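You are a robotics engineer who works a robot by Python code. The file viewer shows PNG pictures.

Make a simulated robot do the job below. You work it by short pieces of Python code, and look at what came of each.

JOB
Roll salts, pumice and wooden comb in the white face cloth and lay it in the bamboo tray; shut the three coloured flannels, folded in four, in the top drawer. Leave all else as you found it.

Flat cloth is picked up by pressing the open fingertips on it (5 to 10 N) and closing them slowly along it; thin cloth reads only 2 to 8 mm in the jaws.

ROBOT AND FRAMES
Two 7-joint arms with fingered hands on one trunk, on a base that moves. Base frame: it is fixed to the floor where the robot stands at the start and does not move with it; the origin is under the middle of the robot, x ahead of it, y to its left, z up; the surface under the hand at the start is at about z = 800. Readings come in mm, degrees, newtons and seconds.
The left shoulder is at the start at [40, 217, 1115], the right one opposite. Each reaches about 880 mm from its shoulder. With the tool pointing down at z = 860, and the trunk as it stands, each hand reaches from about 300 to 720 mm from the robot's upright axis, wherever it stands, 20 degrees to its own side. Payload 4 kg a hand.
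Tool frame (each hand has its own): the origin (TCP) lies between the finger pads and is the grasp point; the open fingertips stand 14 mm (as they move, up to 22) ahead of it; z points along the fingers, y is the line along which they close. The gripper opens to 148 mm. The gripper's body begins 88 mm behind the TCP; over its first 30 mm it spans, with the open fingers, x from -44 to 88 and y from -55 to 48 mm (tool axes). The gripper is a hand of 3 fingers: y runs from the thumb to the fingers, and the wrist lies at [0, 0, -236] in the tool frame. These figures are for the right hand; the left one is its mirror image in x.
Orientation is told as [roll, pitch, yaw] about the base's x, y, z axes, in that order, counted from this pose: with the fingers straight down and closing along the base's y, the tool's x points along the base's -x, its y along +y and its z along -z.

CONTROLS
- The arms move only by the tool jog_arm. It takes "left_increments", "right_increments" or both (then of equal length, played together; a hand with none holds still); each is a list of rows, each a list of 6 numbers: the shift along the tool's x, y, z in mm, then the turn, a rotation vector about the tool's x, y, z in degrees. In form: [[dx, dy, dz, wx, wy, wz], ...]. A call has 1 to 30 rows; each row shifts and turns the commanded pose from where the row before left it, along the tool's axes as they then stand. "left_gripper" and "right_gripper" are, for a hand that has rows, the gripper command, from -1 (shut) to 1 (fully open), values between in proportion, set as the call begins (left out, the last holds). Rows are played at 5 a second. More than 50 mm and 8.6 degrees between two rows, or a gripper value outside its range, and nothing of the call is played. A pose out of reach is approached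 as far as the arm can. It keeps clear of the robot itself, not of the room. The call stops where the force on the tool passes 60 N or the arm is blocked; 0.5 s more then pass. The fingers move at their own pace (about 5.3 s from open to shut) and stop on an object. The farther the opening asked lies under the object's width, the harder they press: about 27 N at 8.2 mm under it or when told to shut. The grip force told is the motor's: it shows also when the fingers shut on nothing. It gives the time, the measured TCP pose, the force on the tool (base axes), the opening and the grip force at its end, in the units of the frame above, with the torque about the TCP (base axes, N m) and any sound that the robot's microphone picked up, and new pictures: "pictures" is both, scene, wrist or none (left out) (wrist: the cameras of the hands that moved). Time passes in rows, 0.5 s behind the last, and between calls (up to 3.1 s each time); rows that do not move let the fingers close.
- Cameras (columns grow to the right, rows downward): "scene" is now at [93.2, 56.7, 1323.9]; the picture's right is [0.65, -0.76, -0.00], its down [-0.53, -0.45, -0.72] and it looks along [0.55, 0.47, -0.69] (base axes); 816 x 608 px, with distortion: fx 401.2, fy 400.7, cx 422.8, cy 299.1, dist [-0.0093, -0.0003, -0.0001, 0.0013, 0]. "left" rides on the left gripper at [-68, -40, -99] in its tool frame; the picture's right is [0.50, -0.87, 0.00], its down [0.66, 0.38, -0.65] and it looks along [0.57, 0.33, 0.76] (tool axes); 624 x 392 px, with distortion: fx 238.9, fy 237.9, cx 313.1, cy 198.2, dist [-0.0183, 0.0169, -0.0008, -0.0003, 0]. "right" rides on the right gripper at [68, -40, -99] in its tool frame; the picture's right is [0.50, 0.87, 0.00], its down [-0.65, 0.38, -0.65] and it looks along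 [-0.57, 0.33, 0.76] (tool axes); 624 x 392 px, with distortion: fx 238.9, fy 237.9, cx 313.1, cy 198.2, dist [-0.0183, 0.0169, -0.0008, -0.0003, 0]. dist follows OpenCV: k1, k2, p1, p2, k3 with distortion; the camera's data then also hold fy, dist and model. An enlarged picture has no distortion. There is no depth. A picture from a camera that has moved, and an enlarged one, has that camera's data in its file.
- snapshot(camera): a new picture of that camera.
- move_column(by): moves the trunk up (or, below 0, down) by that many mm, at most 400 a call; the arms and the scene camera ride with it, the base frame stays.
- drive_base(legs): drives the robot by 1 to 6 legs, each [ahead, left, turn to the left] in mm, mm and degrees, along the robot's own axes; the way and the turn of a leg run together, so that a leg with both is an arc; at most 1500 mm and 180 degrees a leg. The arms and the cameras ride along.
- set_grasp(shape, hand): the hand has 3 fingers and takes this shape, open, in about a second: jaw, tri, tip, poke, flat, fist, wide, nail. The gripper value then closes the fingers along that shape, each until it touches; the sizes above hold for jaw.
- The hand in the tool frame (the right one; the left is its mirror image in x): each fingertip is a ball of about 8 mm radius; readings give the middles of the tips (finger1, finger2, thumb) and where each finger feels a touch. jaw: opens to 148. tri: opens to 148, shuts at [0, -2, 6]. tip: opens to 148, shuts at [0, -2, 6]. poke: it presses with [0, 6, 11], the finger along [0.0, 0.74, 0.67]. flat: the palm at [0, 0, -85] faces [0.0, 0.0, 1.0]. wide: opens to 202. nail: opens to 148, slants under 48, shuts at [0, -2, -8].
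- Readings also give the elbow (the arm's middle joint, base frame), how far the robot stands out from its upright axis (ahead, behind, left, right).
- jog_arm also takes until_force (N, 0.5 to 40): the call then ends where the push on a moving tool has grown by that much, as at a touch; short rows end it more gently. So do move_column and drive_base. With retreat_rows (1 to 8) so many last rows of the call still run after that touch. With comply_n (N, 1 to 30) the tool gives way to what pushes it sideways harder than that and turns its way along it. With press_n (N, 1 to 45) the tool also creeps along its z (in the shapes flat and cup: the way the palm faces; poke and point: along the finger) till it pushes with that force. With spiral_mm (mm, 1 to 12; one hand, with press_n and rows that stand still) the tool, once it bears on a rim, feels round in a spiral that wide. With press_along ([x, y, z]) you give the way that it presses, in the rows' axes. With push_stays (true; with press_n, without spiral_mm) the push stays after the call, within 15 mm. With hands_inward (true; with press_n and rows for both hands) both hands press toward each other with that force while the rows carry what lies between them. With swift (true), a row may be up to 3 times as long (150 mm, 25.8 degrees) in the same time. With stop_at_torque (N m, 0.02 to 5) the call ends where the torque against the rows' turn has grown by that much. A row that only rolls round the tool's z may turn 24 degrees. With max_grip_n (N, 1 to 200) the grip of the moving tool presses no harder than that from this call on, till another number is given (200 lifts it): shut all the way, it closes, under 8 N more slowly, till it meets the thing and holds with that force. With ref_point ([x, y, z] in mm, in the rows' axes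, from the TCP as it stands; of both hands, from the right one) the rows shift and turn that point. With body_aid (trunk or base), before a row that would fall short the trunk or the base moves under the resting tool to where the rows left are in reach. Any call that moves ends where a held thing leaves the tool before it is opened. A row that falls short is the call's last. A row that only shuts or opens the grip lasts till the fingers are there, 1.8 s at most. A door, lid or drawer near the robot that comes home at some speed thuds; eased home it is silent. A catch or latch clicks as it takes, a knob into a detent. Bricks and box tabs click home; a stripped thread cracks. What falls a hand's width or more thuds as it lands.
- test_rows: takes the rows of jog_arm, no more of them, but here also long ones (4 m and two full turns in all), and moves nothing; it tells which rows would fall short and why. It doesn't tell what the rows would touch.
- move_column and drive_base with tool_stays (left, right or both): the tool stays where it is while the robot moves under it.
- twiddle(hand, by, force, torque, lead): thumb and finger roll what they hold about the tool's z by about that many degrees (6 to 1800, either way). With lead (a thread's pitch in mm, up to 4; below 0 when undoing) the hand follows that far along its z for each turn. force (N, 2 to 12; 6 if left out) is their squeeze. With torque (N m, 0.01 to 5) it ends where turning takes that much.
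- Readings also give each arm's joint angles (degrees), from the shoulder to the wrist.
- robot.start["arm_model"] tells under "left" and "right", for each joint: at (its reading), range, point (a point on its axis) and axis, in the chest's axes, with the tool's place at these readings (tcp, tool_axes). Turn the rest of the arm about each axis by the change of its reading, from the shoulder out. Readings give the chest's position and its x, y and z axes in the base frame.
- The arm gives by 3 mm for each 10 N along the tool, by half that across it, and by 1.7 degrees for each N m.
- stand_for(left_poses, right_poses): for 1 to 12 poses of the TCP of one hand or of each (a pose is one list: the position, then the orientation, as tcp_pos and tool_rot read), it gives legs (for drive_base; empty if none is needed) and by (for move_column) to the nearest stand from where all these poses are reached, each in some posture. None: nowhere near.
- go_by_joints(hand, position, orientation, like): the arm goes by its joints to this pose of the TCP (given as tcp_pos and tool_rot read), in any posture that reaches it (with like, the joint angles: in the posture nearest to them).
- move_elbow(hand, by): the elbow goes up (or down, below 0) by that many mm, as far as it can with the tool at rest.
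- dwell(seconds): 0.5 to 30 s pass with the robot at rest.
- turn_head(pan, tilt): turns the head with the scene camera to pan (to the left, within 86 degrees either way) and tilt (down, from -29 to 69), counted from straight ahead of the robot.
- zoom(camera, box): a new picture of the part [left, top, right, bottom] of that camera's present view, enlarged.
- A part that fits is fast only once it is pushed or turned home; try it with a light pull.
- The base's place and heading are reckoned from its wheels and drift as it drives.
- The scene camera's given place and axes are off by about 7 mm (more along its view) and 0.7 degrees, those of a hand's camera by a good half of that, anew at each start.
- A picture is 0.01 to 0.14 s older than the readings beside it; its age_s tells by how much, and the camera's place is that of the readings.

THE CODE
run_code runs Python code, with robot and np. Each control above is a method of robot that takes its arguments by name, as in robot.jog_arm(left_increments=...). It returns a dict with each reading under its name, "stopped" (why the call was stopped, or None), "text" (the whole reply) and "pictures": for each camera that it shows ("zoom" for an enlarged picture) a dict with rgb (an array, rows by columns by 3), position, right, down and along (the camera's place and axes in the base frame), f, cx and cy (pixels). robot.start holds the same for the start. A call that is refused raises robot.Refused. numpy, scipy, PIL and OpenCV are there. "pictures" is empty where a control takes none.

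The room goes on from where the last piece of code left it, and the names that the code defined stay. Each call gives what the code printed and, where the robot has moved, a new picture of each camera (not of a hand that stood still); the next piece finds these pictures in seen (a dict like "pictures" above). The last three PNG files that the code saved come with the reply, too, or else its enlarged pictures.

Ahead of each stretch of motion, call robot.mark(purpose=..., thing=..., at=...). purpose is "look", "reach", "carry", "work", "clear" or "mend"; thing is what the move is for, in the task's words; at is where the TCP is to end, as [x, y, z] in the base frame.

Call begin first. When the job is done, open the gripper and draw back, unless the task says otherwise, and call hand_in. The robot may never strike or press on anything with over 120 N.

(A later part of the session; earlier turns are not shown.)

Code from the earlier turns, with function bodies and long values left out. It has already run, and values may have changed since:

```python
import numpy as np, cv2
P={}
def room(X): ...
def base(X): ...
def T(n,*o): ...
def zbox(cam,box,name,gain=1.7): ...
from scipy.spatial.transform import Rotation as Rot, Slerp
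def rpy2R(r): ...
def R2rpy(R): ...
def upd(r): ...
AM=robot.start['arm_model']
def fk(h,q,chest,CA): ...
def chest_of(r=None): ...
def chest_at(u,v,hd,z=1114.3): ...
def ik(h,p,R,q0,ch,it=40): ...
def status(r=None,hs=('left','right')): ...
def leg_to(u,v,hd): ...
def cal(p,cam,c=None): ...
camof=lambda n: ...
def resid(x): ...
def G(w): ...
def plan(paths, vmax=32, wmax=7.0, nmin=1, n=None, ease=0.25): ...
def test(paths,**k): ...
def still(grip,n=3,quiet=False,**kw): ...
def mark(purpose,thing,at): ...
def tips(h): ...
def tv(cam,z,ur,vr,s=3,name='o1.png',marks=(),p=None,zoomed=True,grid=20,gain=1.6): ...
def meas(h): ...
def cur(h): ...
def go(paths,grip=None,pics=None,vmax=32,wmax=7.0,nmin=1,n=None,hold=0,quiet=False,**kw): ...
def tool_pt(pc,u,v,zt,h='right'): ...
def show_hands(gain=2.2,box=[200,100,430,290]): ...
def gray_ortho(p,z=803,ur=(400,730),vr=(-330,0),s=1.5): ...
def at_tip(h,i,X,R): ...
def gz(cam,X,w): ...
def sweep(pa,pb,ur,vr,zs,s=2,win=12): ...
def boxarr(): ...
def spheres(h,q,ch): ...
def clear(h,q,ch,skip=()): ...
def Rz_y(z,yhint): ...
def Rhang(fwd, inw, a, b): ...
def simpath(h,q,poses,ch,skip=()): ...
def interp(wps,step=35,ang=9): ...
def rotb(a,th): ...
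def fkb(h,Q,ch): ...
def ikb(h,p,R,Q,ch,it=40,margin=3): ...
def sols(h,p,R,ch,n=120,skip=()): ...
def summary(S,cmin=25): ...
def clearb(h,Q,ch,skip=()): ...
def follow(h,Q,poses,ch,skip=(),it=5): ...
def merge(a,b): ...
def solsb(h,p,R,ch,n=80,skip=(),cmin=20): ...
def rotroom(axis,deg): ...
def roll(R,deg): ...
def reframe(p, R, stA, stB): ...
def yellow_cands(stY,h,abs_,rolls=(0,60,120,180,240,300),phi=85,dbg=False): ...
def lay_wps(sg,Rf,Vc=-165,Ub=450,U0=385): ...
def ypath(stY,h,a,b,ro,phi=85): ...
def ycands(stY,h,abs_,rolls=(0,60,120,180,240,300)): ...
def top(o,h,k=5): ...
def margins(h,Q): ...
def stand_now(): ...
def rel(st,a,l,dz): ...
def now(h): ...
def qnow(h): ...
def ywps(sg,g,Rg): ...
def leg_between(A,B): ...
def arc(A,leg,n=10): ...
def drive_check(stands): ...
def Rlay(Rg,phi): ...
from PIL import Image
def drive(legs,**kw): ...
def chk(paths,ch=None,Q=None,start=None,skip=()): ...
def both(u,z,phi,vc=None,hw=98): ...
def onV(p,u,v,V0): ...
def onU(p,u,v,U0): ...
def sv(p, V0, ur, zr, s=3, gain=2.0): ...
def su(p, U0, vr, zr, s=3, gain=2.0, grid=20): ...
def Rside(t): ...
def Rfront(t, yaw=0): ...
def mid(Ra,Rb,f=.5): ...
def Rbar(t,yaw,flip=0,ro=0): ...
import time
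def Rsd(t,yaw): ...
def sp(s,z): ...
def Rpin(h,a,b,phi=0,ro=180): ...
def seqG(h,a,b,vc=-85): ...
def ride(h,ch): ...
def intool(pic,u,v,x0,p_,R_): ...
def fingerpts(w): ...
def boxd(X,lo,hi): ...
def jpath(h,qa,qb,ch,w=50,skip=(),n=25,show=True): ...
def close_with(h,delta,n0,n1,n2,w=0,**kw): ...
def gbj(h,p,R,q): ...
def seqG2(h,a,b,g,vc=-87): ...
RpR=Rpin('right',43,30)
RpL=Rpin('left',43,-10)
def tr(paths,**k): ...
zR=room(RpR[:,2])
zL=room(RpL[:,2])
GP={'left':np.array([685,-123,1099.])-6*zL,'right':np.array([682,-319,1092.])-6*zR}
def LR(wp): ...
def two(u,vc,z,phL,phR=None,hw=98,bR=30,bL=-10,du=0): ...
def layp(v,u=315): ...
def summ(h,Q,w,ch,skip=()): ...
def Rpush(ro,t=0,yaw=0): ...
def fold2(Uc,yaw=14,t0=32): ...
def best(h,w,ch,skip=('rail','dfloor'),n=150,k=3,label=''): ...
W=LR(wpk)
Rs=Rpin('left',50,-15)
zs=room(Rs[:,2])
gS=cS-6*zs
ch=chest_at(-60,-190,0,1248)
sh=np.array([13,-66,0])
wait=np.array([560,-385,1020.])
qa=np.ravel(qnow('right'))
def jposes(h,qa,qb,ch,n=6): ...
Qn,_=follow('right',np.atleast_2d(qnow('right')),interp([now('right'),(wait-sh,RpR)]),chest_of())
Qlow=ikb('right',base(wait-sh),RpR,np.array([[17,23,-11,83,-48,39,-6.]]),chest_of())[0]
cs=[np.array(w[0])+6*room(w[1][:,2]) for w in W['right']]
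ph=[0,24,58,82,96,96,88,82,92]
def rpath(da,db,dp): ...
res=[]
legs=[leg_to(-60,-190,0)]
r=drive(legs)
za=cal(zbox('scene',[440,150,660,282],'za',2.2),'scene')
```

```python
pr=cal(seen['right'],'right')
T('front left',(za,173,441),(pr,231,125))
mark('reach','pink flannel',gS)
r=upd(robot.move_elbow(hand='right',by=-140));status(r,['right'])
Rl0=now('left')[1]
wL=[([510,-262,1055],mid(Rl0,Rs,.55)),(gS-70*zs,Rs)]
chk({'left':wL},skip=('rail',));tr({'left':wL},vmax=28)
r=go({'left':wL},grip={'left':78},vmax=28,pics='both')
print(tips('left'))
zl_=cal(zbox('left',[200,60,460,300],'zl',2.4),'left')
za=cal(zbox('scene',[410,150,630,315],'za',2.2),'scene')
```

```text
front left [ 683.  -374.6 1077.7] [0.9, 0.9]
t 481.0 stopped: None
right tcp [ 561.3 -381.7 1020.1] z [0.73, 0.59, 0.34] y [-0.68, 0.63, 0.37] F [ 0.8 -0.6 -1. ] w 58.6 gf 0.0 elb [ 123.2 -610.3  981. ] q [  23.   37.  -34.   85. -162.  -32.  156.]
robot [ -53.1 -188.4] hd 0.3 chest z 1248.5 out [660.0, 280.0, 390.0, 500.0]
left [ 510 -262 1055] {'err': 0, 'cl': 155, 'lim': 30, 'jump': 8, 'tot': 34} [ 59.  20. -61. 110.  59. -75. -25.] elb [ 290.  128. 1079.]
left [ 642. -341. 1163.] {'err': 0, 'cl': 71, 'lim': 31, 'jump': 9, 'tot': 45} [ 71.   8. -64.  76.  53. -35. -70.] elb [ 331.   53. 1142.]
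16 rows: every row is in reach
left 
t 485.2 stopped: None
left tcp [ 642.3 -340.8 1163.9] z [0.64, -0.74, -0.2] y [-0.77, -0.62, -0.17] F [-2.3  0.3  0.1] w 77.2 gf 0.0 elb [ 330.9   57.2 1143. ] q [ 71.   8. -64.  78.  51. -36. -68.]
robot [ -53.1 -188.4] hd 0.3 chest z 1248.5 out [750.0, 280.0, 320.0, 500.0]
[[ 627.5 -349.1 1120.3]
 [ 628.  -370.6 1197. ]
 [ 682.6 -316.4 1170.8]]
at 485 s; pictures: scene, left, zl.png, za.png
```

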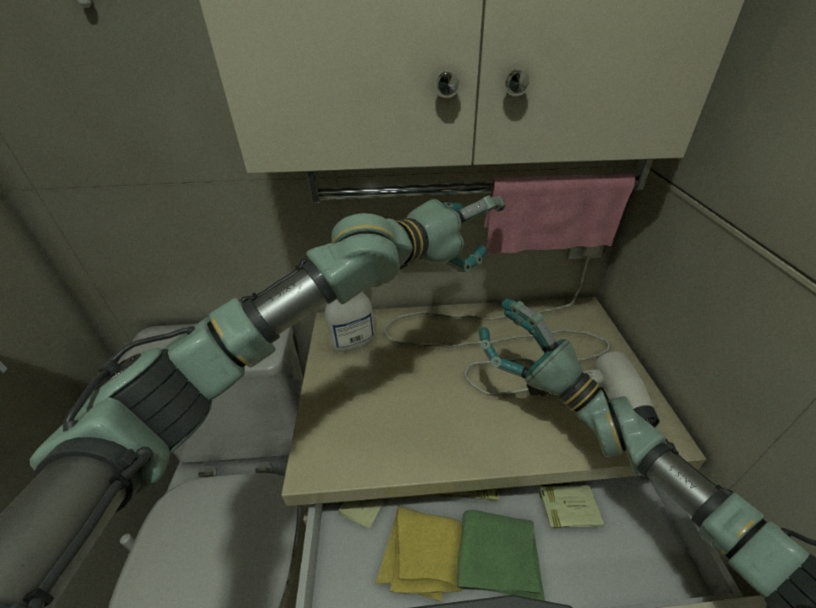

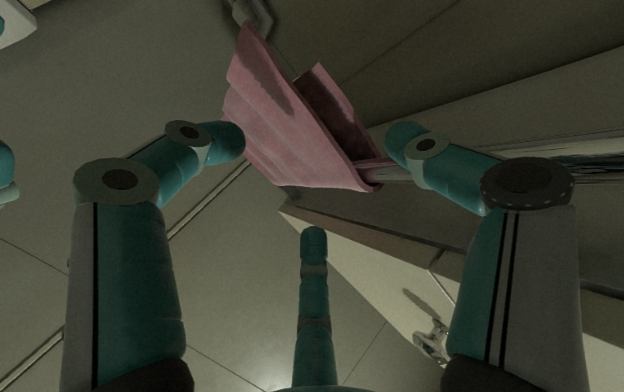

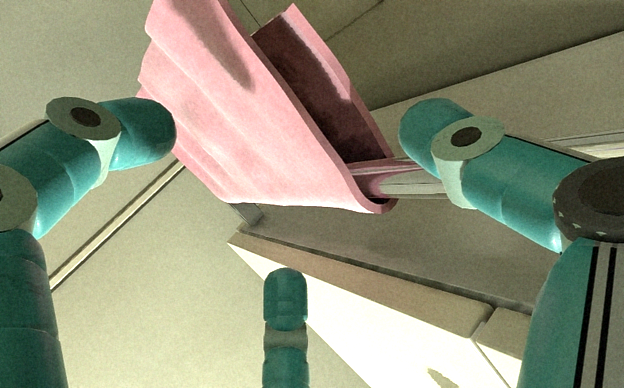

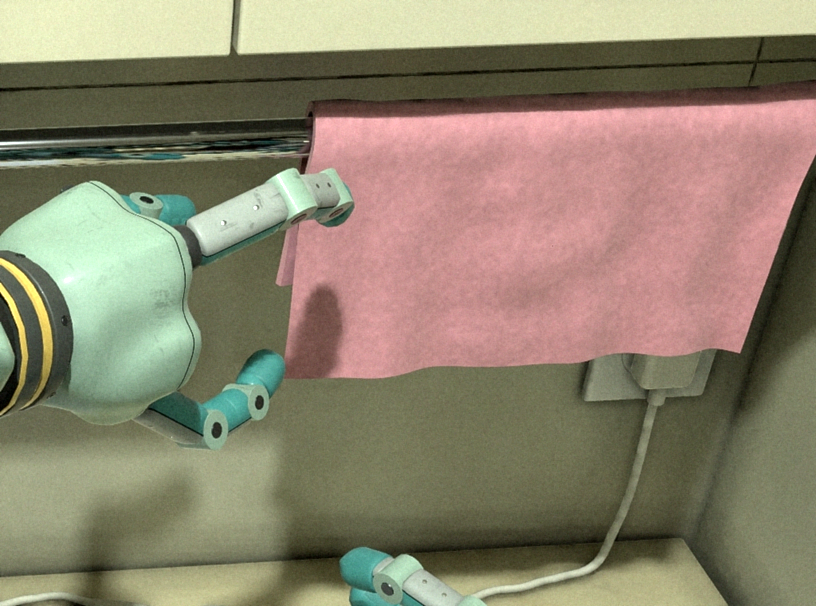

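```python
pl=cal(seen['left'],'left')
T('back corner',(za,278,286),(zl_,294,5))
T('front corner',(za,285,378),(pl,246,21))
T('top of edge',(za,314,103),(zl_,388,208))
for px in[(322,45),(350,88),(380,140)]:print(onV(zl_,*px,-378))
for px in[(262,55),(300,115),(345,175)]:print(onV(zl_,*px,-376))
```

```text
back corner [ 707.4 -372.2 1117.5] [0.8, 0.8]
front corner [ 686.6 -375.3 1075.3] [0.0, 0.0]
top of edge [ 690.6 -377.1 1216.4] [1.3, 1.3]
[ 712.2 -378.  1137.5]
[ 711.3 -378.  1159.7]
[ 708.5 -378.  1188. ]
[ 685.4 -376.  1124. ]
[ 682.4 -376.  1152. ]
[ 681.8 -376.  1186. ]
at 485 s; pictures: none, as the robot has not moved
```

```python
cS=np.array([692,-404,1143.]);gS=cS-6*zs
chk({'left':[(gS-[30,-35,-2],Rs),(gS,Rs)]},skip=('rail',))
r=go({'left':[(gS-[30,-35,-2],Rs),(gS,Rs)]},vmax=16,quiet=True)
r=still({'left':0},n=14,max_grip_n=12,pictures='both');print(tips('left'))
zl_=cal(zbox('left',[200,60,460,300],'zl',2.4),'left')
za=cal(zbox('scene',[410,150,630,315],'za',2.2),'scene')
```

```text
left [ 658. -365. 1146.] {'err': 0, 'cl': 67, 'lim': 27, 'jump': 11, 'tot': 11} [ 72.   4. -67.  67.  53. -29. -74.] elb [ 334.   25. 1147.]
left [ 688. -400. 1144.] {'err': 0, 'cl': 47, 'lim': 19, 'jump': 12, 'tot': 20} [ 79.  -4. -76.  48.  69. -17. -89.] elb [ 339.  -28. 1184.]
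t 493.8 stopped: None
left tcp [ 687.2 -398.5 1145.1] z [0.64, -0.74, -0.2] y [-0.77, -0.62, -0.17] F [-2.   0.4  2.4] w 0.0 gf 12.0 elb [ 338.3  -19.9 1179. ] q [ 78.  -3. -74.  52.  64. -20. -84.]
robot [ -53.  -188.5] hd 0.3 chest z 1248.5 out [770.0, 280.0, 280.0, 500.0]
[[ 687.5 -406.4 1134.9]
 [ 687.7 -411.  1150.9]
 [ 698.7 -397.3 1145.4]]
at 494 s; pictures: scene, left, zl.png, za.png
```

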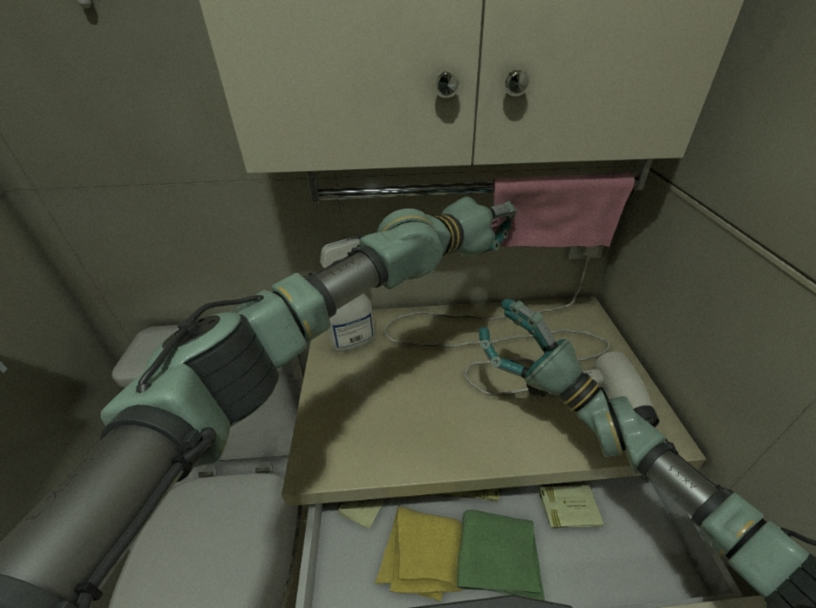

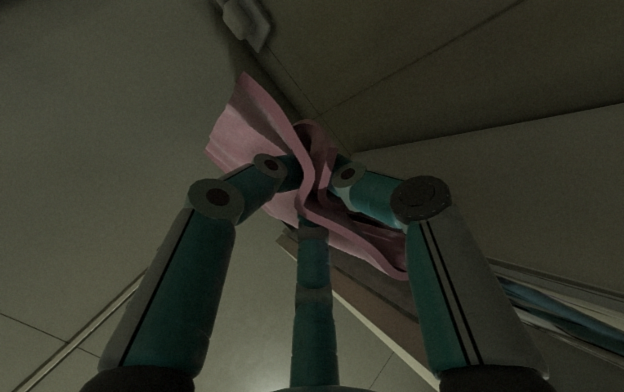

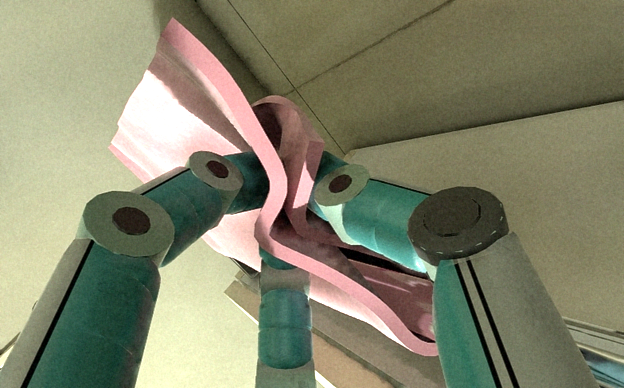

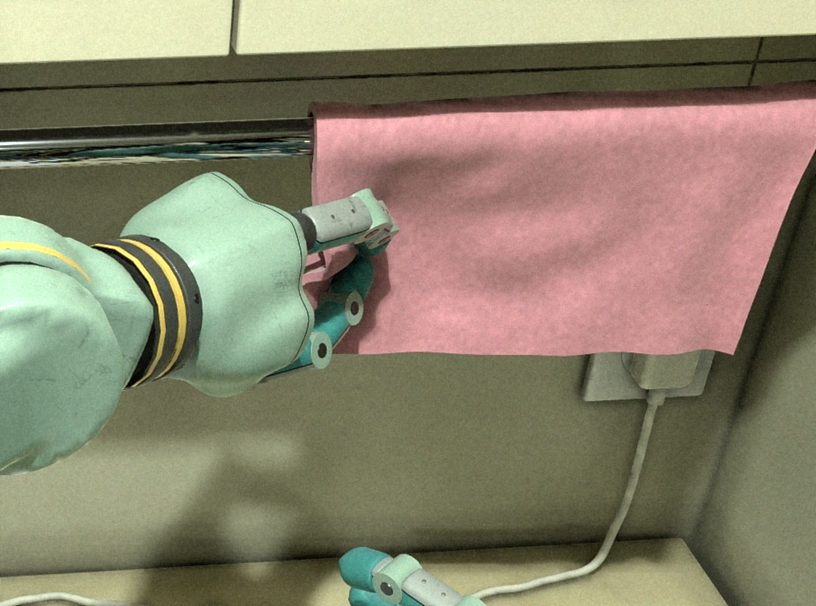

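```python
mark('work','pink flannel',gS+[5,265,13])
r=go({'left':[(gS+[0,6,13],Rs),(gS+[1,70,13],Rs)]},vmax=8,until_force=8,pics='both')
za=cal(zbox('scene',[380,150,640,345],'za',2.2),'scene')
```

```text
t 497.9 stopped: None
left tcp [ 688.9 -329.8 1156.5] z [0.64, -0.74, -0.2] y [-0.77, -0.62, -0.17] F [-1.6 -0.8  0.1] w 0.0 gf 12.0 elb [ 340.8   47.5 1176. ] q [ 77.   7. -72.  63.  67. -23. -84.]
robot [ -53.  -188.5] hd 0.3 chest z 1248.4 out [770.0, 280.0, 310.0, 500.0]
at 498 s; pictures: scene, left, za.png
```

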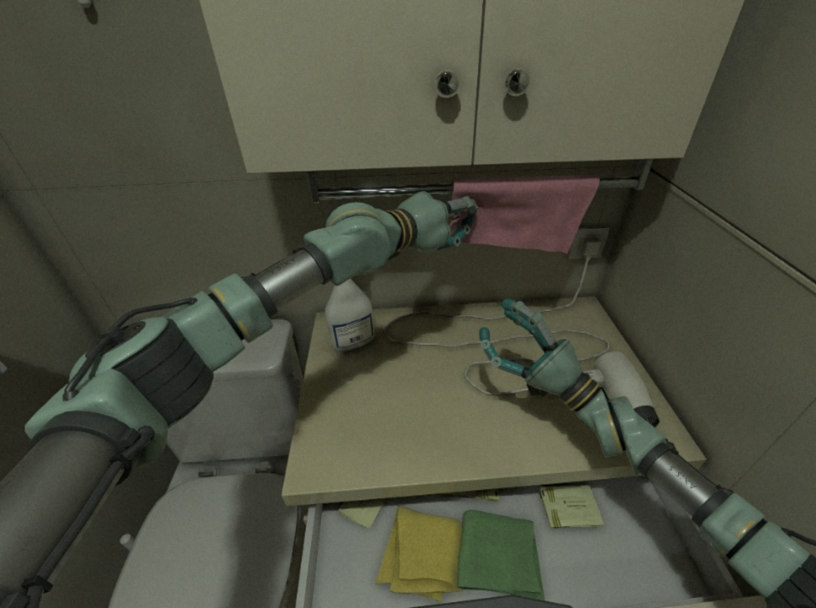

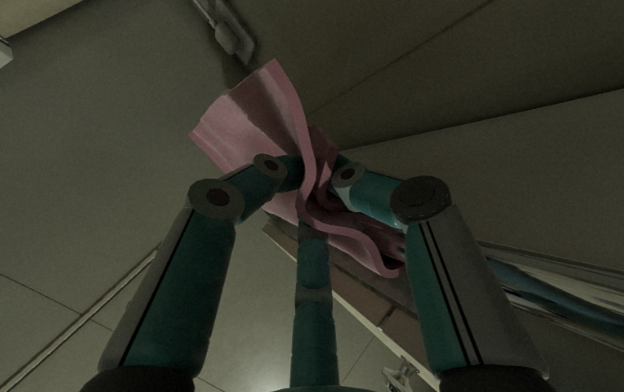

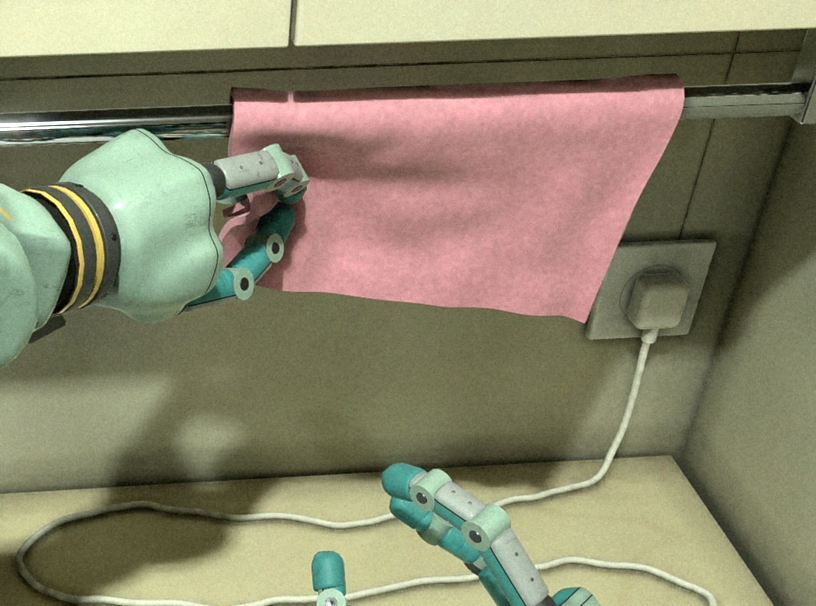

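```python
pl=cal(seen['left'],'left');pr=cal(robot.snapshot(camera='right')['pictures']['right'],'right')
T('right corner',(za,585,322),(pl,189,135));print(onU(za,585,322,676),onU(za,684,95,680),onU(za,231,100,684))
Image.fromarray(np.clip(pr['rgb']*2.4,0,255).astype('uint8')).save('o2.png')
ch=chest_of()
def pinkpath(vc,zR=1085,zLft=1093,aR=43,bR=30,da=-15,db=12):
    cL=[np.array([686,vc+98,zLft]),np.array([678,vc-98,zR])]
    c=[(682,vc,(zR+zLft)/2),(610,vc+35,1085),(545,vc+110,1065),(450,(vc-87*3)/4,1042),(356,-87,1028),(350,-87,988),(450,-87,948),(585,-87,893),(440,-84,832)]
    phL=[0,24,50,66,76,76,72,70,90];phR=[0,24,58,82,96,96,88,82,92];s=[0,.6,1,1,1,1,.6,.3,0];s2=[0,0,0,.3,.6,.6,.8,1,1]
    L=[];R_=[]
    for i,x in enumerate(c):
        RL=Rpin('left',43,-10,phL[i]);RR=Rpin('right',aR+(43-aR)*s2[i]+da*s[i],bR+(30-bR)*s2[i]+db*s[i],phR[i])
        a=np.array(x,float)+[0,98,0];b=np.array(x,float)-[0,98,0]
        if i==0:a,b=cL
        L.append((a-6*room(RL[:,2]),RL));R_.append((b-6*room(RR[:,2]),RR))
    return {'left':L,'right':R_}
for vc in(-425,-385,-340,-290):
    Wp=pinkpath(vc);g0,R0p=Wp['right'][0]
    w=[(g0-55*room(R0p[:,2]),R0p)]+Wp['right']
    Q2,d=summ('right',qnow('right'),[now('right')]+w,ch,('rail',));print(vc,'from here',d,Q2.round())
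    best('right',w,ch,k=2,label='   any')
```

```text
right corner [ 674.9 -526.8 1070.5] [0.5, 0.5]
[ 676.  -527.3 1070.4] [ 680.  -553.  1209.6] [ 684.  -305.9 1216. ]
-425 from here {'err': 39, 'cl': -31, 'lim': 0, 'jump': 23} [[  31.   24.  -49.  102. -154.   74.  151.]]
   any none
-385 from here {'err': 21, 'cl': -7, 'lim': 0, 'jump': 19} [[  31.   24.  -49.  102. -154.   74.  151.]]
   any 90 40
     [  38.   16.   26.   54.  129.  -81. -137.] [ 20.   8. -25. 102.  67. -95.   2.] lim 16 cl 39 jump 22 elb [ 218. -520.  992.]
     [  37.   18.   21.   54.  133.  -78. -139.] [ 22.  12. -30. 102.  68. -91.   4.] lim 16 cl 39 jump 26 elb [ 213. -530.  992.]
-340 from here {'err': 21, 'cl': 21, 'lim': 0, 'jump': 19} [[  31.   24.  -49.  102. -154.   74.  151.]]
   any 85 35
     [  33.   19.   10.   62.  137.  -65. -144.] [ 20.  10. -27. 102.  68. -94.   3.] lim 16 cl 49 jump 40 elb [ 195. -527.  976.]
     [ 46.  44. -56.  62.  11.  50. -40.] [ 27.  20. -41. 102.  68. -80.   9.] lim 16 cl 23 jump 19 elb [ 195. -642. 1065.]
-290 from here {'err': 53, 'cl': 50, 'lim': 0, 'jump': 18} [[  31.   24.  -49.  102. -154.   74.  151.]]
   any 102 34
     [ 40.  39. -45.  68.   3.  40. -35.] [ 25.  18. -38. 102.  68. -83.   8.] lim 16 cl 56 jump 19 elb [ 191. -617. 1034.]
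     [ 39.  39. -44.  68.   2.  40. -34.] [ 26.  19. -40. 102.  68. -82.   9.] lim 16 cl 55 jump 19 elb [ 191. -616. 1032.]
at 498 s; pictures: o2.png
```

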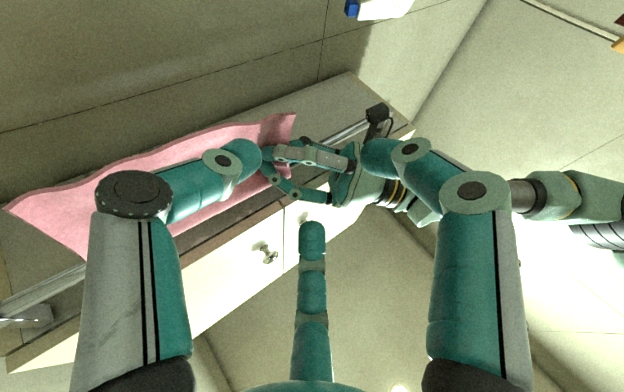

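```python
res=[]
for vc in(-330,-290):
  for bR in(-20,-5,10,30):
    for da in(0,-15):
      for db in(-15,0,15):
        Wp=pinkpath(vc,zR=1073,bR=bR,da=da,db=db)
        for bE in(-10,10,30):
            w=list(Wp['right']);s2=[0,0,0,.3,.6,.6,.8,1,1];s=[0,.6,1,1,1,1,.6,.3,0];phR=[0,24,58,82,96,96,88,82,92]
            w=[(lambda RR,c:(c-6*room(RR[:,2]),RR))(Rpin('right',43+da*s[i],bR+(bE-bR)*s2[i]+db*s[i],phR[i]),p+6*room(R[:,2])) for i,(p,R) in enumerate(w)]
            g0,R0p=w[0]
            Q2,d=summ('right',qnow('right'),[now('right'),(g0-55*room(R0p[:,2]),R0p)]+w,ch,('rail',))
            if d['err']<4:res.append((min(d['cl'],45)+2*min(d['lim'],10),vc,bR,da,db,bE,d,Q2[0].round()))
for x in sorted(res,key=lambda x:-x[0])[:14]:print(x)
```

```text
(8, -290, 30, 0, 0, -10, {'err': 0, 'cl': 8, 'lim': 0, 'jump': 19}, array([ 60.,  25., -83.,  75., -91.,  64.,  96.]))
(6, -290, 30, -15, -15, -10, {'err': 1, 'cl': 6, 'lim': 0, 'jump': 21}, array([ 58.,  25., -78.,  74., -95.,  68.,  96.]))
(6, -290, 30, -15, -15, 10, {'err': 1, 'cl': 6, 'lim': 0, 'jump': 19}, array([  52.,   30.,  -75.,   90., -114.,   55.,  134.]))
(6, -290, 30, -15, -15, 30, {'err': 2, 'cl': 6, 'lim': 0, 'jump': 19}, array([  46.,   31.,  -73.,  102., -146.,   56.,  172.]))
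(3, -290, 10, -15, 15, -10, {'err': 2, 'cl': 3, 'lim': 0, 'jump': 15}, array([ 56.,  25., -75.,  74., -99.,  70.,  96.]))
(-6, -290, 10, -15, -15, -10, {'err': 2, 'cl': -6, 'lim': 0, 'jump': 22}, array([  76.,   23., -113.,   75.,  -55.,   45.,   88.]))
(-6, -290, 10, -15, -15, 10, {'err': 2, 'cl': -6, 'lim': 0, 'jump': 22}, array([  82.,   25., -125.,   90.,  -66.,   15.,  134.]))
(-7, -290, 10, -15, 0, -10, {'err': 2, 'cl': -7, 'lim': 0, 'jump': 16}, array([ 65.,  25., -93.,  75., -81.,  57.,  96.]))
(-7, -290, 10, -15, 0, 10, {'err': 2, 'cl': -7, 'lim': 0, 'jump': 15}, array([  64.,   31.,  -95.,   90., -101.,   39.,  140.]))
(-7, -290, 30, 0, -15, -10, {'err': 1, 'cl': -7, 'lim': 0, 'jump': 27}, array([  74.,   24., -110.,   75.,  -59.,   47.,   90.]))
(-7, -290, 30, 0, -15, 10, {'err': 1, 'cl': -7, 'lim': 0, 'jump': 18}, array([  79.,   27., -120.,   90.,  -76.,   19.,  139.]))
(-10, -290, -5, -15, 0, -10, {'err': 3, 'cl': -10, 'lim': 0, 'jump': 35}, array([  77.,   23., -115.,   75.,  -53.,   44.,   87.]))
(-10, -290, -5, -15, 0, 10, {'err': 3, 'cl': -10, 'lim': 0, 'jump': 35}, array([  83.,   25., -127.,   90.,  -61.,   13.,  131.]))
(-10, -290, -5, -15, 15, -10, {'err': 3, 'cl': -10, 'lim': 0, 'jump': 15}, array([ 68.,  25., -98.,  75., -75.,  54.,  95.]))
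at 498 s; pictures: none, as the robot has not moved
```

```python
r=go({'left':[(gS+[-8,95,13],Rs),(gS+[-10,190,12],Rs)]},vmax=14,pics='both')
za=cal(zbox('scene',[330,150,590,345],'za',2.2),'scene')
pr=cal(robot.snapshot(camera='right')['pictures']['right'],'right')
Image.fromarray(np.clip(pr['rgb']*2.4,0,255).astype('uint8')).save('o2.png')
```

```text
t 500.7 stopped: None
left tcp [ 678.2 -209.1 1155.7] z [0.64, -0.74, -0.2] y [-0.77, -0.62, -0.17] F [-1.7 -0.6 -0.1] w 0.0 gf 12.2 elb [ 318.8  157.2 1183. ] q [ 78.  25. -76.  76.  81. -20. -94.]
robot [ -53.  -188.5] hd 0.3 chest z 1248.4 out [760.0, 280.0, 420.0, 500.0]
at 501 s; pictures: scene, left, za.png, o2.png
```

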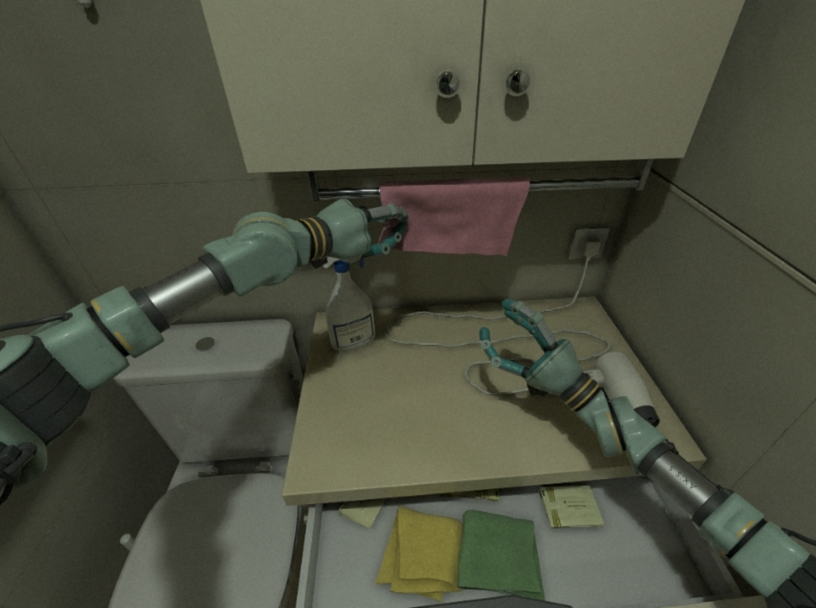

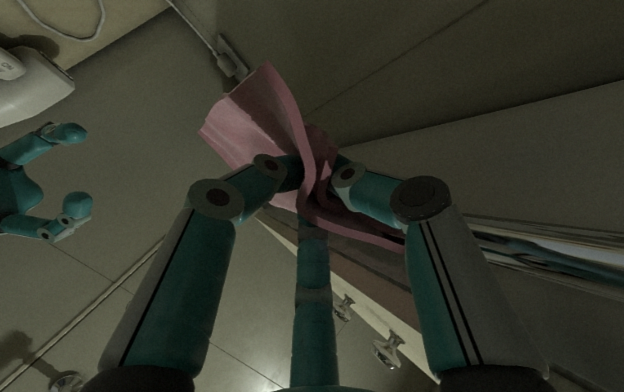

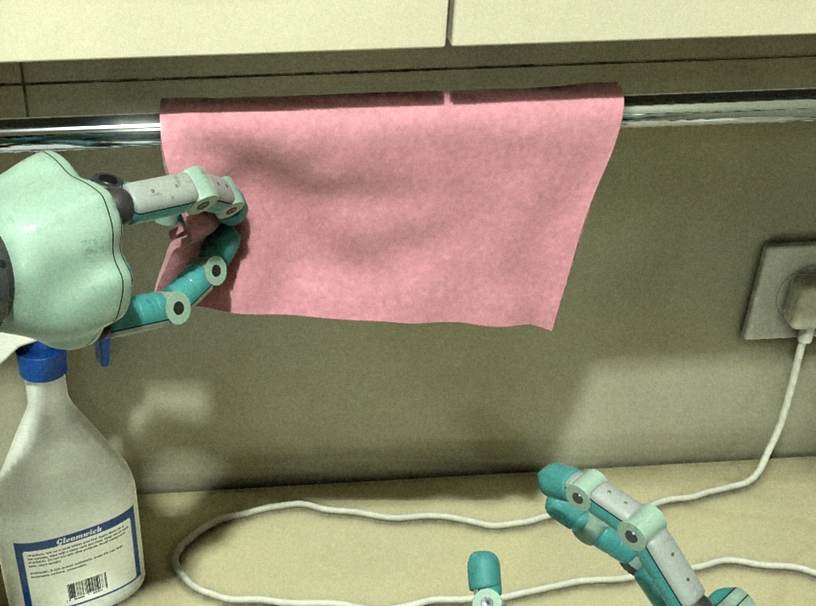

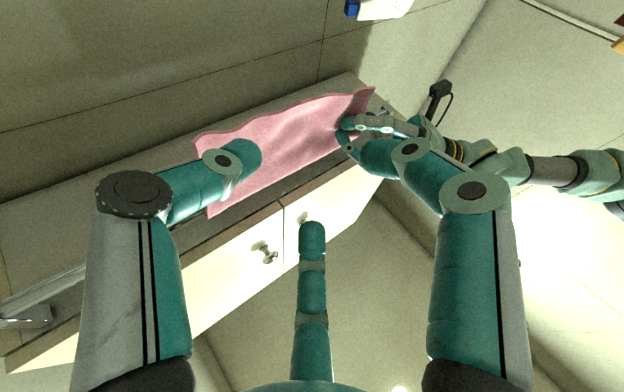

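```python
pl=cal(seen['left'],'left')
T('right corner',(za,552,330),(pr,198,139),(pl,198,132))
print(onU(za,161,103,684),onU(za,623,100,682))
def ikl(h,p,R,Q,ch,it=6,m=4):
    # like ikb, but a joint at its limit is taken out and the others make up for it
    Q=Q.copy();rg=np.array(AM[h]['range'])
    for _ in range(it):
        t,Rt,pts,ax=fkb(h,Q,ch)
        e=np.concatenate([p-t,Rot.from_matrix(R@Rt.transpose(0,2,1)).as_rotvec()*200],1)
        J=np.concatenate([np.cross(ax,t[:,None]-pts),ax*200],2).transpose(0,2,1)
        sol=lambda J:np.degrees(np.einsum('nij,ni->nj',J,np.linalg.solve(J@J.transpose(0,2,1)+30*np.eye(6),e[...,None])[...,0]))
        dq=sol(J);bad=((Q>=rg[:,1]-m-.01)&(dq>0))|((Q<=rg[:,0]+m+.01)&(dq<0))
        if bad.any(): dq=sol(J*~bad[:,None,:])
        dq*=np.minimum(1,20/np.abs(dq).max(1,keepdims=True).clip(1e-6))
        Q=np.clip(Q+dq,np.minimum(rg[:,0]+m,Q),np.maximum(rg[:,1]-m,Q))
    return Q,np.linalg.norm(e,axis=1)
def chkl(h,w,Q=None,start=None,ch=None,skip=('rail',),show=True):
    ch=ch or chest_of();Q=np.atleast_2d(qnow(h) if Q is None else Q);w=[start or now(h)]+list(w);E=0;C=999
    for a,b in zip(w[:-1],w[1:]):
        em=0;cl=999;jp=0
        for p,R in interp([a,b],20,5):
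            Q2,e=ikl(h,p,R,Q,ch);jp=max(jp,np.abs(Q2-Q).max());Q=Q2;em=max(em,e[0]);cl=min(cl,clearb(h,Q,ch,skip)[0])
        E=max(E,em);C=min(C,cl)
        if show:print(np.round(b[0]),'err',round(em),'cl',round(cl),'jump',round(jp),Q[0].round(),room(fkb(h,Q,ch)[2][0,3]).round())
    return Q,round(E),round(C)
for vc in(-288,-225):
    Wp=pinkpath(vc,zR=1080);g0,R0p=Wp['right'][0]
    print(vc);chkl('right',[(g0-55*room(R0p[:,2]),R0p)]+Wp['right'])
```

```text
right corner [ 674.9 -409.1 1072.3] [1.0, 1.3, 0.9]
[ 684.  -187.5 1219.4] [ 682.  -432.8 1211.2]
-288
[ 633. -422. 1059.] err 0 cl 48 jump 4 [  39.   37.  -42.   67. -160.  -41.  168.] [ 190. -610. 1027.]
[ 674. -390. 1078.] err 0 cl 60 jump 3 [  46.   32.  -46.   60. -160.  -40.  168.] [ 230. -580. 1042.]
[ 605. -354. 1085.] err 0 cl 58 jump 12 [  30.   32.  -26.  105. -160.   33.  140.] [ 168. -587.  990.]
[ 541. -278. 1068.] err 66 cl 40 jump 33 [  62.   38.  -58.  115. -160.   82.  168.] [ 259. -609. 1120.]
[ 447. -237. 1047.] err 14 cl 68 jump 6 [  63.   29.  -55.  121. -160.  114.  168.] [ 286. -561. 1113.]
[ 355. -187. 1033.] err 17 cl 118 jump 3 [  60.   20.  -51.  124. -160.  132.  168.] [ 297. -505. 1088.]
[ 349. -187.  993.] err 22 cl 145 jump 2 [  54.   21.  -53.  124. -160.  126.  168.] [ 278. -515. 1061.]
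[ 448. -188.  953.] err 19 cl 136 jump 5 [  51.   25.  -58.  113. -160.   96.  168.] [ 261. -535. 1048.]
[ 582. -188.  897.] err 0 cl 111 jump 5 [  50.   18.  -52.   80. -148.   69.  147.] [ 266. -491. 1033.]
[ 438. -186.  836.] err 0 cl 61 jump 3 [  34.   26.  -54.  102. -152.   70.  155.] [ 189. -540.  978.]
-225
[ 633. -359. 1059.] err 0 cl 66 jump 4 [  38.   32.  -42.   72. -162.  -32.  160.] [ 196. -582. 1010.]
[ 674. -327. 1078.] err 0 cl 96 jump 3 [  45.   27.  -45.   64. -162.  -32.  160.] [ 236. -550. 1027.]
[ 605. -291. 1085.] err 0 cl 64 jump 22 [  26.    7.   -9.  106. -162.   50.  107.] [ 168. -447.  935.]
[ 541. -215. 1068.] err 48 cl 54 jump 43 [  65.   30.  -61.  111. -162.   85.  168.] [ 290. -561. 1123.]
[ 447. -222. 1047.] err 23 cl 111 jump 6 [  63.   27.  -55.  120. -162.  115.  168.] [ 292. -546. 1111.]
[ 355. -187. 1033.] err 15 cl 133 jump 4 [  60.   19.  -51.  125. -162.  133.  168.] [ 297. -503. 1087.]
[ 349. -187.  993.] err 20 cl 143 jump 2 [  54.   21.  -53.  125. -162.  127.  168.] [ 278. -513. 1059.]
[ 448. -188.  953.] err 17 cl 138 jump 5 [  51.   25.  -58.  114. -162.   97.  168.] [ 260. -533. 1045.]
[ 582. -188.  897.] err 0 cl 111 jump 5 [  49.   17.  -51.   80. -149.   69.  146.] [ 265. -489. 1030.]
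[ 438. -186.  836.] err 0 cl 61 jump 3 [  33.   25.  -52.  102. -152.   71.  154.] [ 186. -537.  974.]
at 501 s; pictures: none, as the robot has not moved
```

```python
def rsched(vc,bR,bM,bE,da,zR=1080,fast=1.0):
    c=[(678,vc-98,zR),(610,vc-63,1085),(545,min(vc+12,-215),1065),(450,-205,1042),(356,-185,1028),(350,-185,988),(450,-185,948),(585,-185,893),(440,-182,832)]
    ph=[0,24*fast,min(58*fast,85),82,92,92,86,80,92];s=[0,.6,1,1,1,1,.6,.3,0]
    bs=[bR,(bR+bM)/2,bM,bM,(bM+bE)/2,(bM+bE)/2,bE,bE,bE]
    w=[]
    for i,x in enumerate(c):
        R=Rpin('right',43+da*s[i],bs[i],ph[i]);w.append((np.array(x,float)-6*room(R[:,2]),R))
    return [(w[0][0]-55*room(w[0][1][:,2]),w[0][1])]+w
t0=time.time();res=[]
for vc in(-288,-225):
  for bR in(30,5,-15):
    for bM in(-20,-5,10):
      for da in(0,-12):
        for fast in(1,1.4):
          Q,E,C=chkl('right',rsched(vc,bR,bM,-5,da,fast=fast),show=False);res.append((E,C,vc,bR,bM,da,fast,Q[0].round()))
print(time.time()-t0)
for x in sorted(res,key=lambda x:(x[0]>3,-x[1]))[:16]:print(x)
```

```text
9.074097633361816
(0, 60, -225, 30, 10, -12, 1, array([  48.,   24.,  -62.,   79., -113.,   76.,  101.]))
(0, 42, -225, 30, 10, -12, 1.4, array([ 56.,  27., -77.,  79., -99.,  64., 105.]))
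(0, 39, -225, 30, -5, -12, 1, array([ 57.,  27., -79.,  79., -97.,  62., 105.]))
(0, 32, -225, 30, 10, 0, 1, array([ 63.,  27., -90.,  79., -86.,  54., 105.]))
(0, 31, -225, 30, -5, -12, 1.4, array([ 64.,  27., -91.,  79., -85.,  53., 105.]))
(0, 29, -225, 30, -20, -12, 1, array([ 66.,  27., -94.,  79., -82.,  51., 105.]))
(0, 27, -225, 30, -20, -12, 1.4, array([  72.,   26., -106.,   79.,  -68.,   43.,  102.]))
(0, 26, -225, 30, 10, 0, 1.4, array([  69.,   27., -101.,   79.,  -74.,   46.,  103.]))
(0, 23, -225, 5, -20, -12, 1, array([  75.,   25., -111.,   79.,  -61.,   40.,   99.]))
(0, 23, -225, 5, -5, -12, 1, array([ 67.,  27., -96.,  79., -80.,  50., 105.]))
(0, 23, -225, 5, -5, -12, 1.4, array([  76.,   25., -113.,   79.,  -59.,   39.,   98.]))
(0, 23, -225, 5, 10, -12, 1, array([ 58.,  27., -81.,  79., -95.,  61., 105.]))
(0, 23, -225, 5, 10, -12, 1.4, array([ 67.,  27., -98.,  79., -78.,  49., 104.]))
(0, 22, -225, 5, 10, 0, 1, array([  70.,   27., -102.,   79.,  -73.,   46.,  103.]))
(0, 3, -288, 30, 10, -12, 1, array([ 58.,  27., -81.,  79., -95.,  61., 105.]))
(0, 1, -225, -15, -20, -12, 1, array([  78.,   24., -117.,   79.,  -52.,   37.,   95.]))
at 501 s; pictures: none, as the robot has not moved
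```

```python
gE=gS+[-2,257,10]
r=go({'left':[(gS+[-8,235,12],Rs),(gE,Rs)]},vmax=14,quiet=True)
mark('clear','pink flannel',gE-65*zs)
r=still({'left':72},n=11,quiet=True)
mark('reach','pink flannel',[680,-330,1085])
gR=np.array([679,-323,1087.])-6*zR;gL=np.array([686,-132,1094.])-6*zL
wL=[(gE-62*zs+[0,0,-10],Rs),(gL-60*zL,RpL)];wR=[((now('right')[0]+gR-55*zR)/2,RpR),(gR-55*zR,RpR)]
chkl('left',wL);chkl('right',wR)
r=go({'left':wL,'right':wR},vmax=18,pics='both')
za=cal(zbox('scene',[290,150,550,345],'za',2.2),'scene')
show_hands(2.2,[160,40,480,280])
```

```text
[ 646.  -97. 1156.] err 0 cl 48 jump 3 [  73.   40.  -70.   85.  102.  -23. -114.] [ 271.  242. 1173.]
[ 638.  -88. 1102.] err 0 cl 88 jump 16 [ 61.  40. -65.  90.  64. -14. -86.] [ 247.  244. 1115.]
[ 598. -370. 1043.] err 0 cl 65 jump 3 [  31.   35.  -38.   79. -162.  -31.  158.] [ 162. -598.  995.]
[ 634. -359. 1066.] err 0 cl 77 jump 2 [  38.   33.  -42.   73. -162.  -31.  160.] [ 198. -584. 1013.]
t 509.0 stopped: None
left tcp [ 637.6  -87.  1102. ] z [0.73, -0.67, -0.12] y [-0.68, -0.72, -0.13] F [-2.4 -0.2  0.8] w 72.6 gf 0.0 elb [ 243.   245.3 1112. ] q [ 59.  40. -62.  92.  62. -16. -84.]
right tcp [ 634.3 -359.  1066.1] z [0.73, 0.59, 0.34] y [-0.68, 0.63, 0.37] F [ 0.2 -0.9  0.2] w 58.6 gf 0.1 elb [ 200.1 -599.7 1028. ] q [  41.   36.  -49.   75. -147.  -32.  150.]
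robot [ -53.1 -188.4] hd 0.3 chest z 1249.0 out [740.0, 280.0, 510.0, 490.0]
at 509 s; pictures: scene, right, left, za.png, hands.png
```

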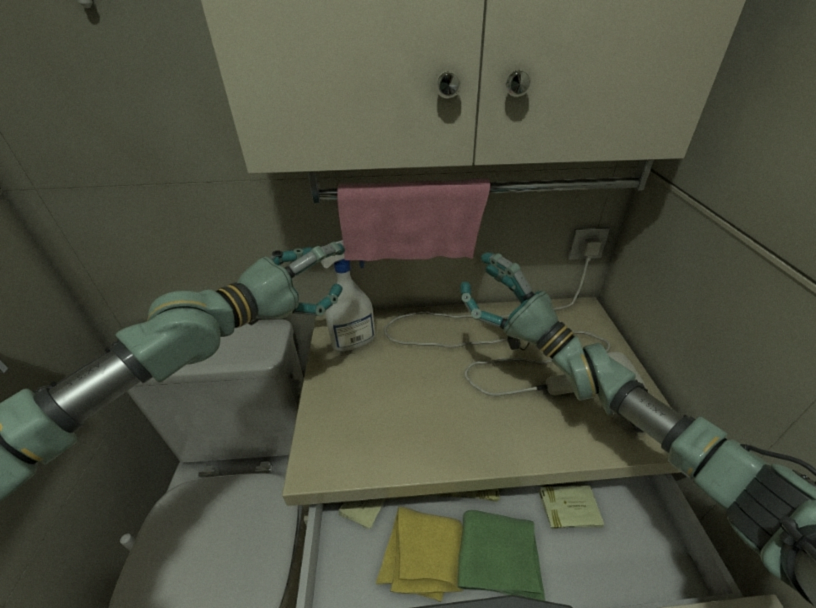

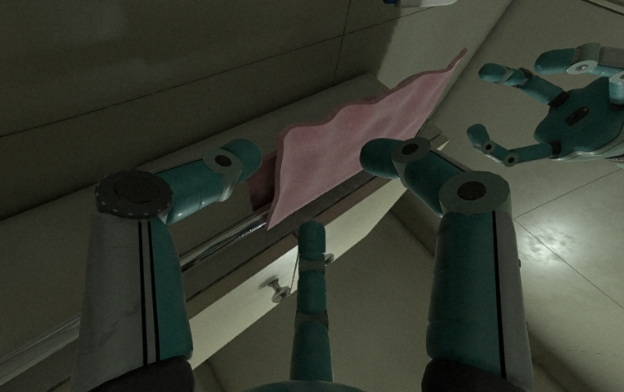

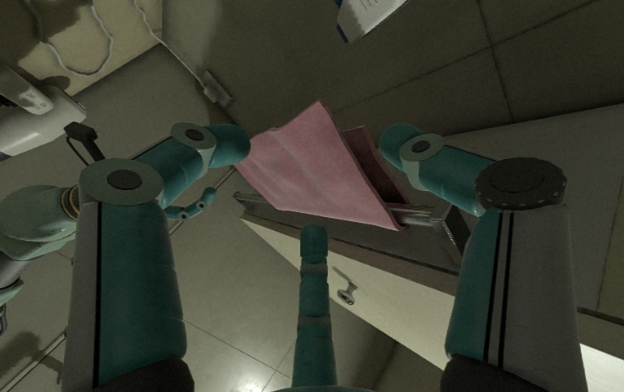

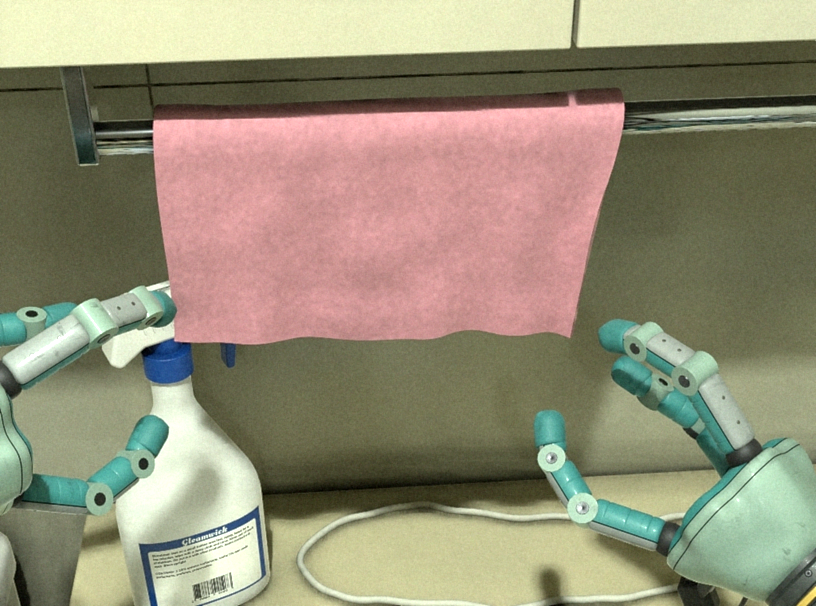

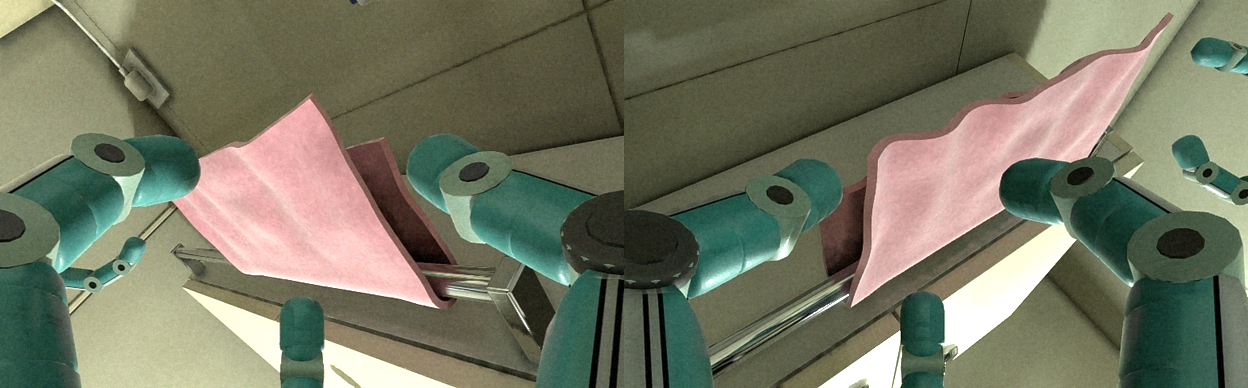

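```python
pl=cal(seen['left'],'left');pr=cal(seen['right'],'right')
T('left corner',(za,176,341),(pl,318,101),(pr,467,49))
T('right corner',(za,570,337),(pr,283,136))
print('back left',onV(pl,360,127,-120))
Q,E,C=chkl('right',rsched(-230,30,10,-5,-12,zR=1085)[1:])
Q,E,C=chkl('left',pinkpath(-230)['left'])
```

```text
left corner [ 689.9 -113.2 1077. ] [1.1, 0.4, 1.3]
right corner [ 679.2 -346.8 1070.9] [1.0, 1.0]
back left [ 712.8 -120.  1114.6]
[ 674. -332. 1083.] err 0 cl 85 jump 4 [  48.   30.  -53.   65. -148.  -33.  153.] [ 241. -563. 1044.]
[ 605. -296. 1086.] err 0 cl 64 jump 12 [  44.   37.  -45.  104. -159.   35.  137.] [ 212. -607. 1047.]
[ 542. -221. 1069.] err 0 cl 63 jump 7 [  67.   31.  -60.  106. -146.   80.  136.] [ 289. -571. 1136.]
[ 449. -208. 1047.] err 0 cl 100 jump 4 [  69.   31.  -61.  110. -134.   95.  141.] [ 294. -566. 1144.]
[ 356. -188. 1033.] err 0 cl 105 jump 2 [  66.   29.  -61.  119. -128.  100.  145.] [ 292. -559. 1129.]
[ 350. -188.  993.] err 0 cl 108 jump 2 [  61.   30.  -63.  119. -131.   97.  145.] [ 279. -563. 1104.]
[ 450. -188.  953.] err 0 cl 108 jump 5 [  60.   27.  -63.   95. -123.   86.  117.] [ 283. -545. 1094.]
[ 585. -189.  898.] err 0 cl 115 jump 8 [  63.   13.  -61.   49. -112.   78.   82.] [ 314. -457. 1101.]
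[ 441. -186.  836.] err 0 cl 60 jump 5 [  47.   24.  -61.   79. -114.   77.  101.] [ 248. -526. 1028.]
[ 682. -128. 1094.] err 0 cl 71 jump 5 [ 68.  32. -75.  77.  70.  -7. -92.] [ 287.  198. 1136.]
[ 606.  -93. 1087.] err 0 cl 83 jump 9 [ 69.  42. -70.  95.  82. -36. -68.] [ 256.  254. 1157.]
[ 543.  -18. 1069.] err 0 cl 53 jump 6 [ 76.  52. -74.  94. 117. -56. -67.] [ 224.  299. 1198.]
[ 449.  -21. 1046.] err 0 cl 39 jump 3 [ 78.  58. -80. 107. 123. -62. -52.] [ 196.  324. 1209.]
[ 356.   15. 1032.] err 0 cl 29 jump 2 [ 76.  69. -82. 118. 130. -65. -49.] [ 134.  361. 1217.]
[350.  15. 992.] err 0 cl 26 jump 2 [ 71.  69. -83. 118. 126. -60. -53.] [ 131.  361. 1202.]
[449.  15. 952.] err 0 cl 14 jump 4 [ 68.  57. -81.  96. 129. -62. -66.] [ 190.  321. 1172.]
[584.  15. 897.] err 0 cl 29 jump 9 [ 68.  33. -76.  47. 141. -76. -88.] [ 282.  206. 1134.]
[441.  18. 836.] err 0 cl 69 jump 4 [ 60.  45. -84.  70. 143. -75. -72.] [ 226.  267. 1114.]
at 509 s; pictures: none, as the robot has not moved
```

```python
gL=np.array([688,-133,1091.])-6*zL;gR=np.array([682,-327,1086.])-6*zR
mark('reach','pink flannel',gR)
r=go({'left':[(gL,RpL)],'right':[(gR,RpR)]},grip={'left':58},vmax=14,quiet=True)
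r=still({'left':0,'right':0},n=11,max_grip_n=18,pictures='both')
print(r['left_fingertips'],r['right_fingertips'])
show_hands(2.4,[200,90,440,270])
za=cal(zbox('scene',[290,150,550,345],'za',2.2),'scene')
```

```text
t 516.5 stopped: None
left tcp [ 683.1 -129.8 1091.8] z [0.73, -0.67, -0.12] y [-0.68, -0.72, -0.13] F [-2.5  0.4  0.1] w 0.0 gf 17.8 elb [ 282.5  197.2 1126. ] q [ 66.  32. -70.  79.  66. -10. -90.]
right tcp [ 678.6 -330.3 1084.2] z [0.73, 0.59, 0.35] y [-0.68, 0.64, 0.36] F [ 0.5 -0.8 -0.4] w 0.0 gf 18.2 elb [ 246.2 -572.1 1057. ] q [  51.   31.  -60.   65. -136.  -34.  145.]
robot [ -53.  -188.5] hd 0.3 chest z 1249.0 out [760.0, 280.0, 460.0, 460.0]
[[-6.8, 5.8, 7.8], [8.8, 5.8, 7.3], [0.2, -6.8, 6.6]] [[4.8, 5.3, 6.6], [-6.1, 6.1, 8.1], [-0.6, -9.7, 7.9]]
at 517 s; pictures: scene, right, left, hands.png, za.png
```

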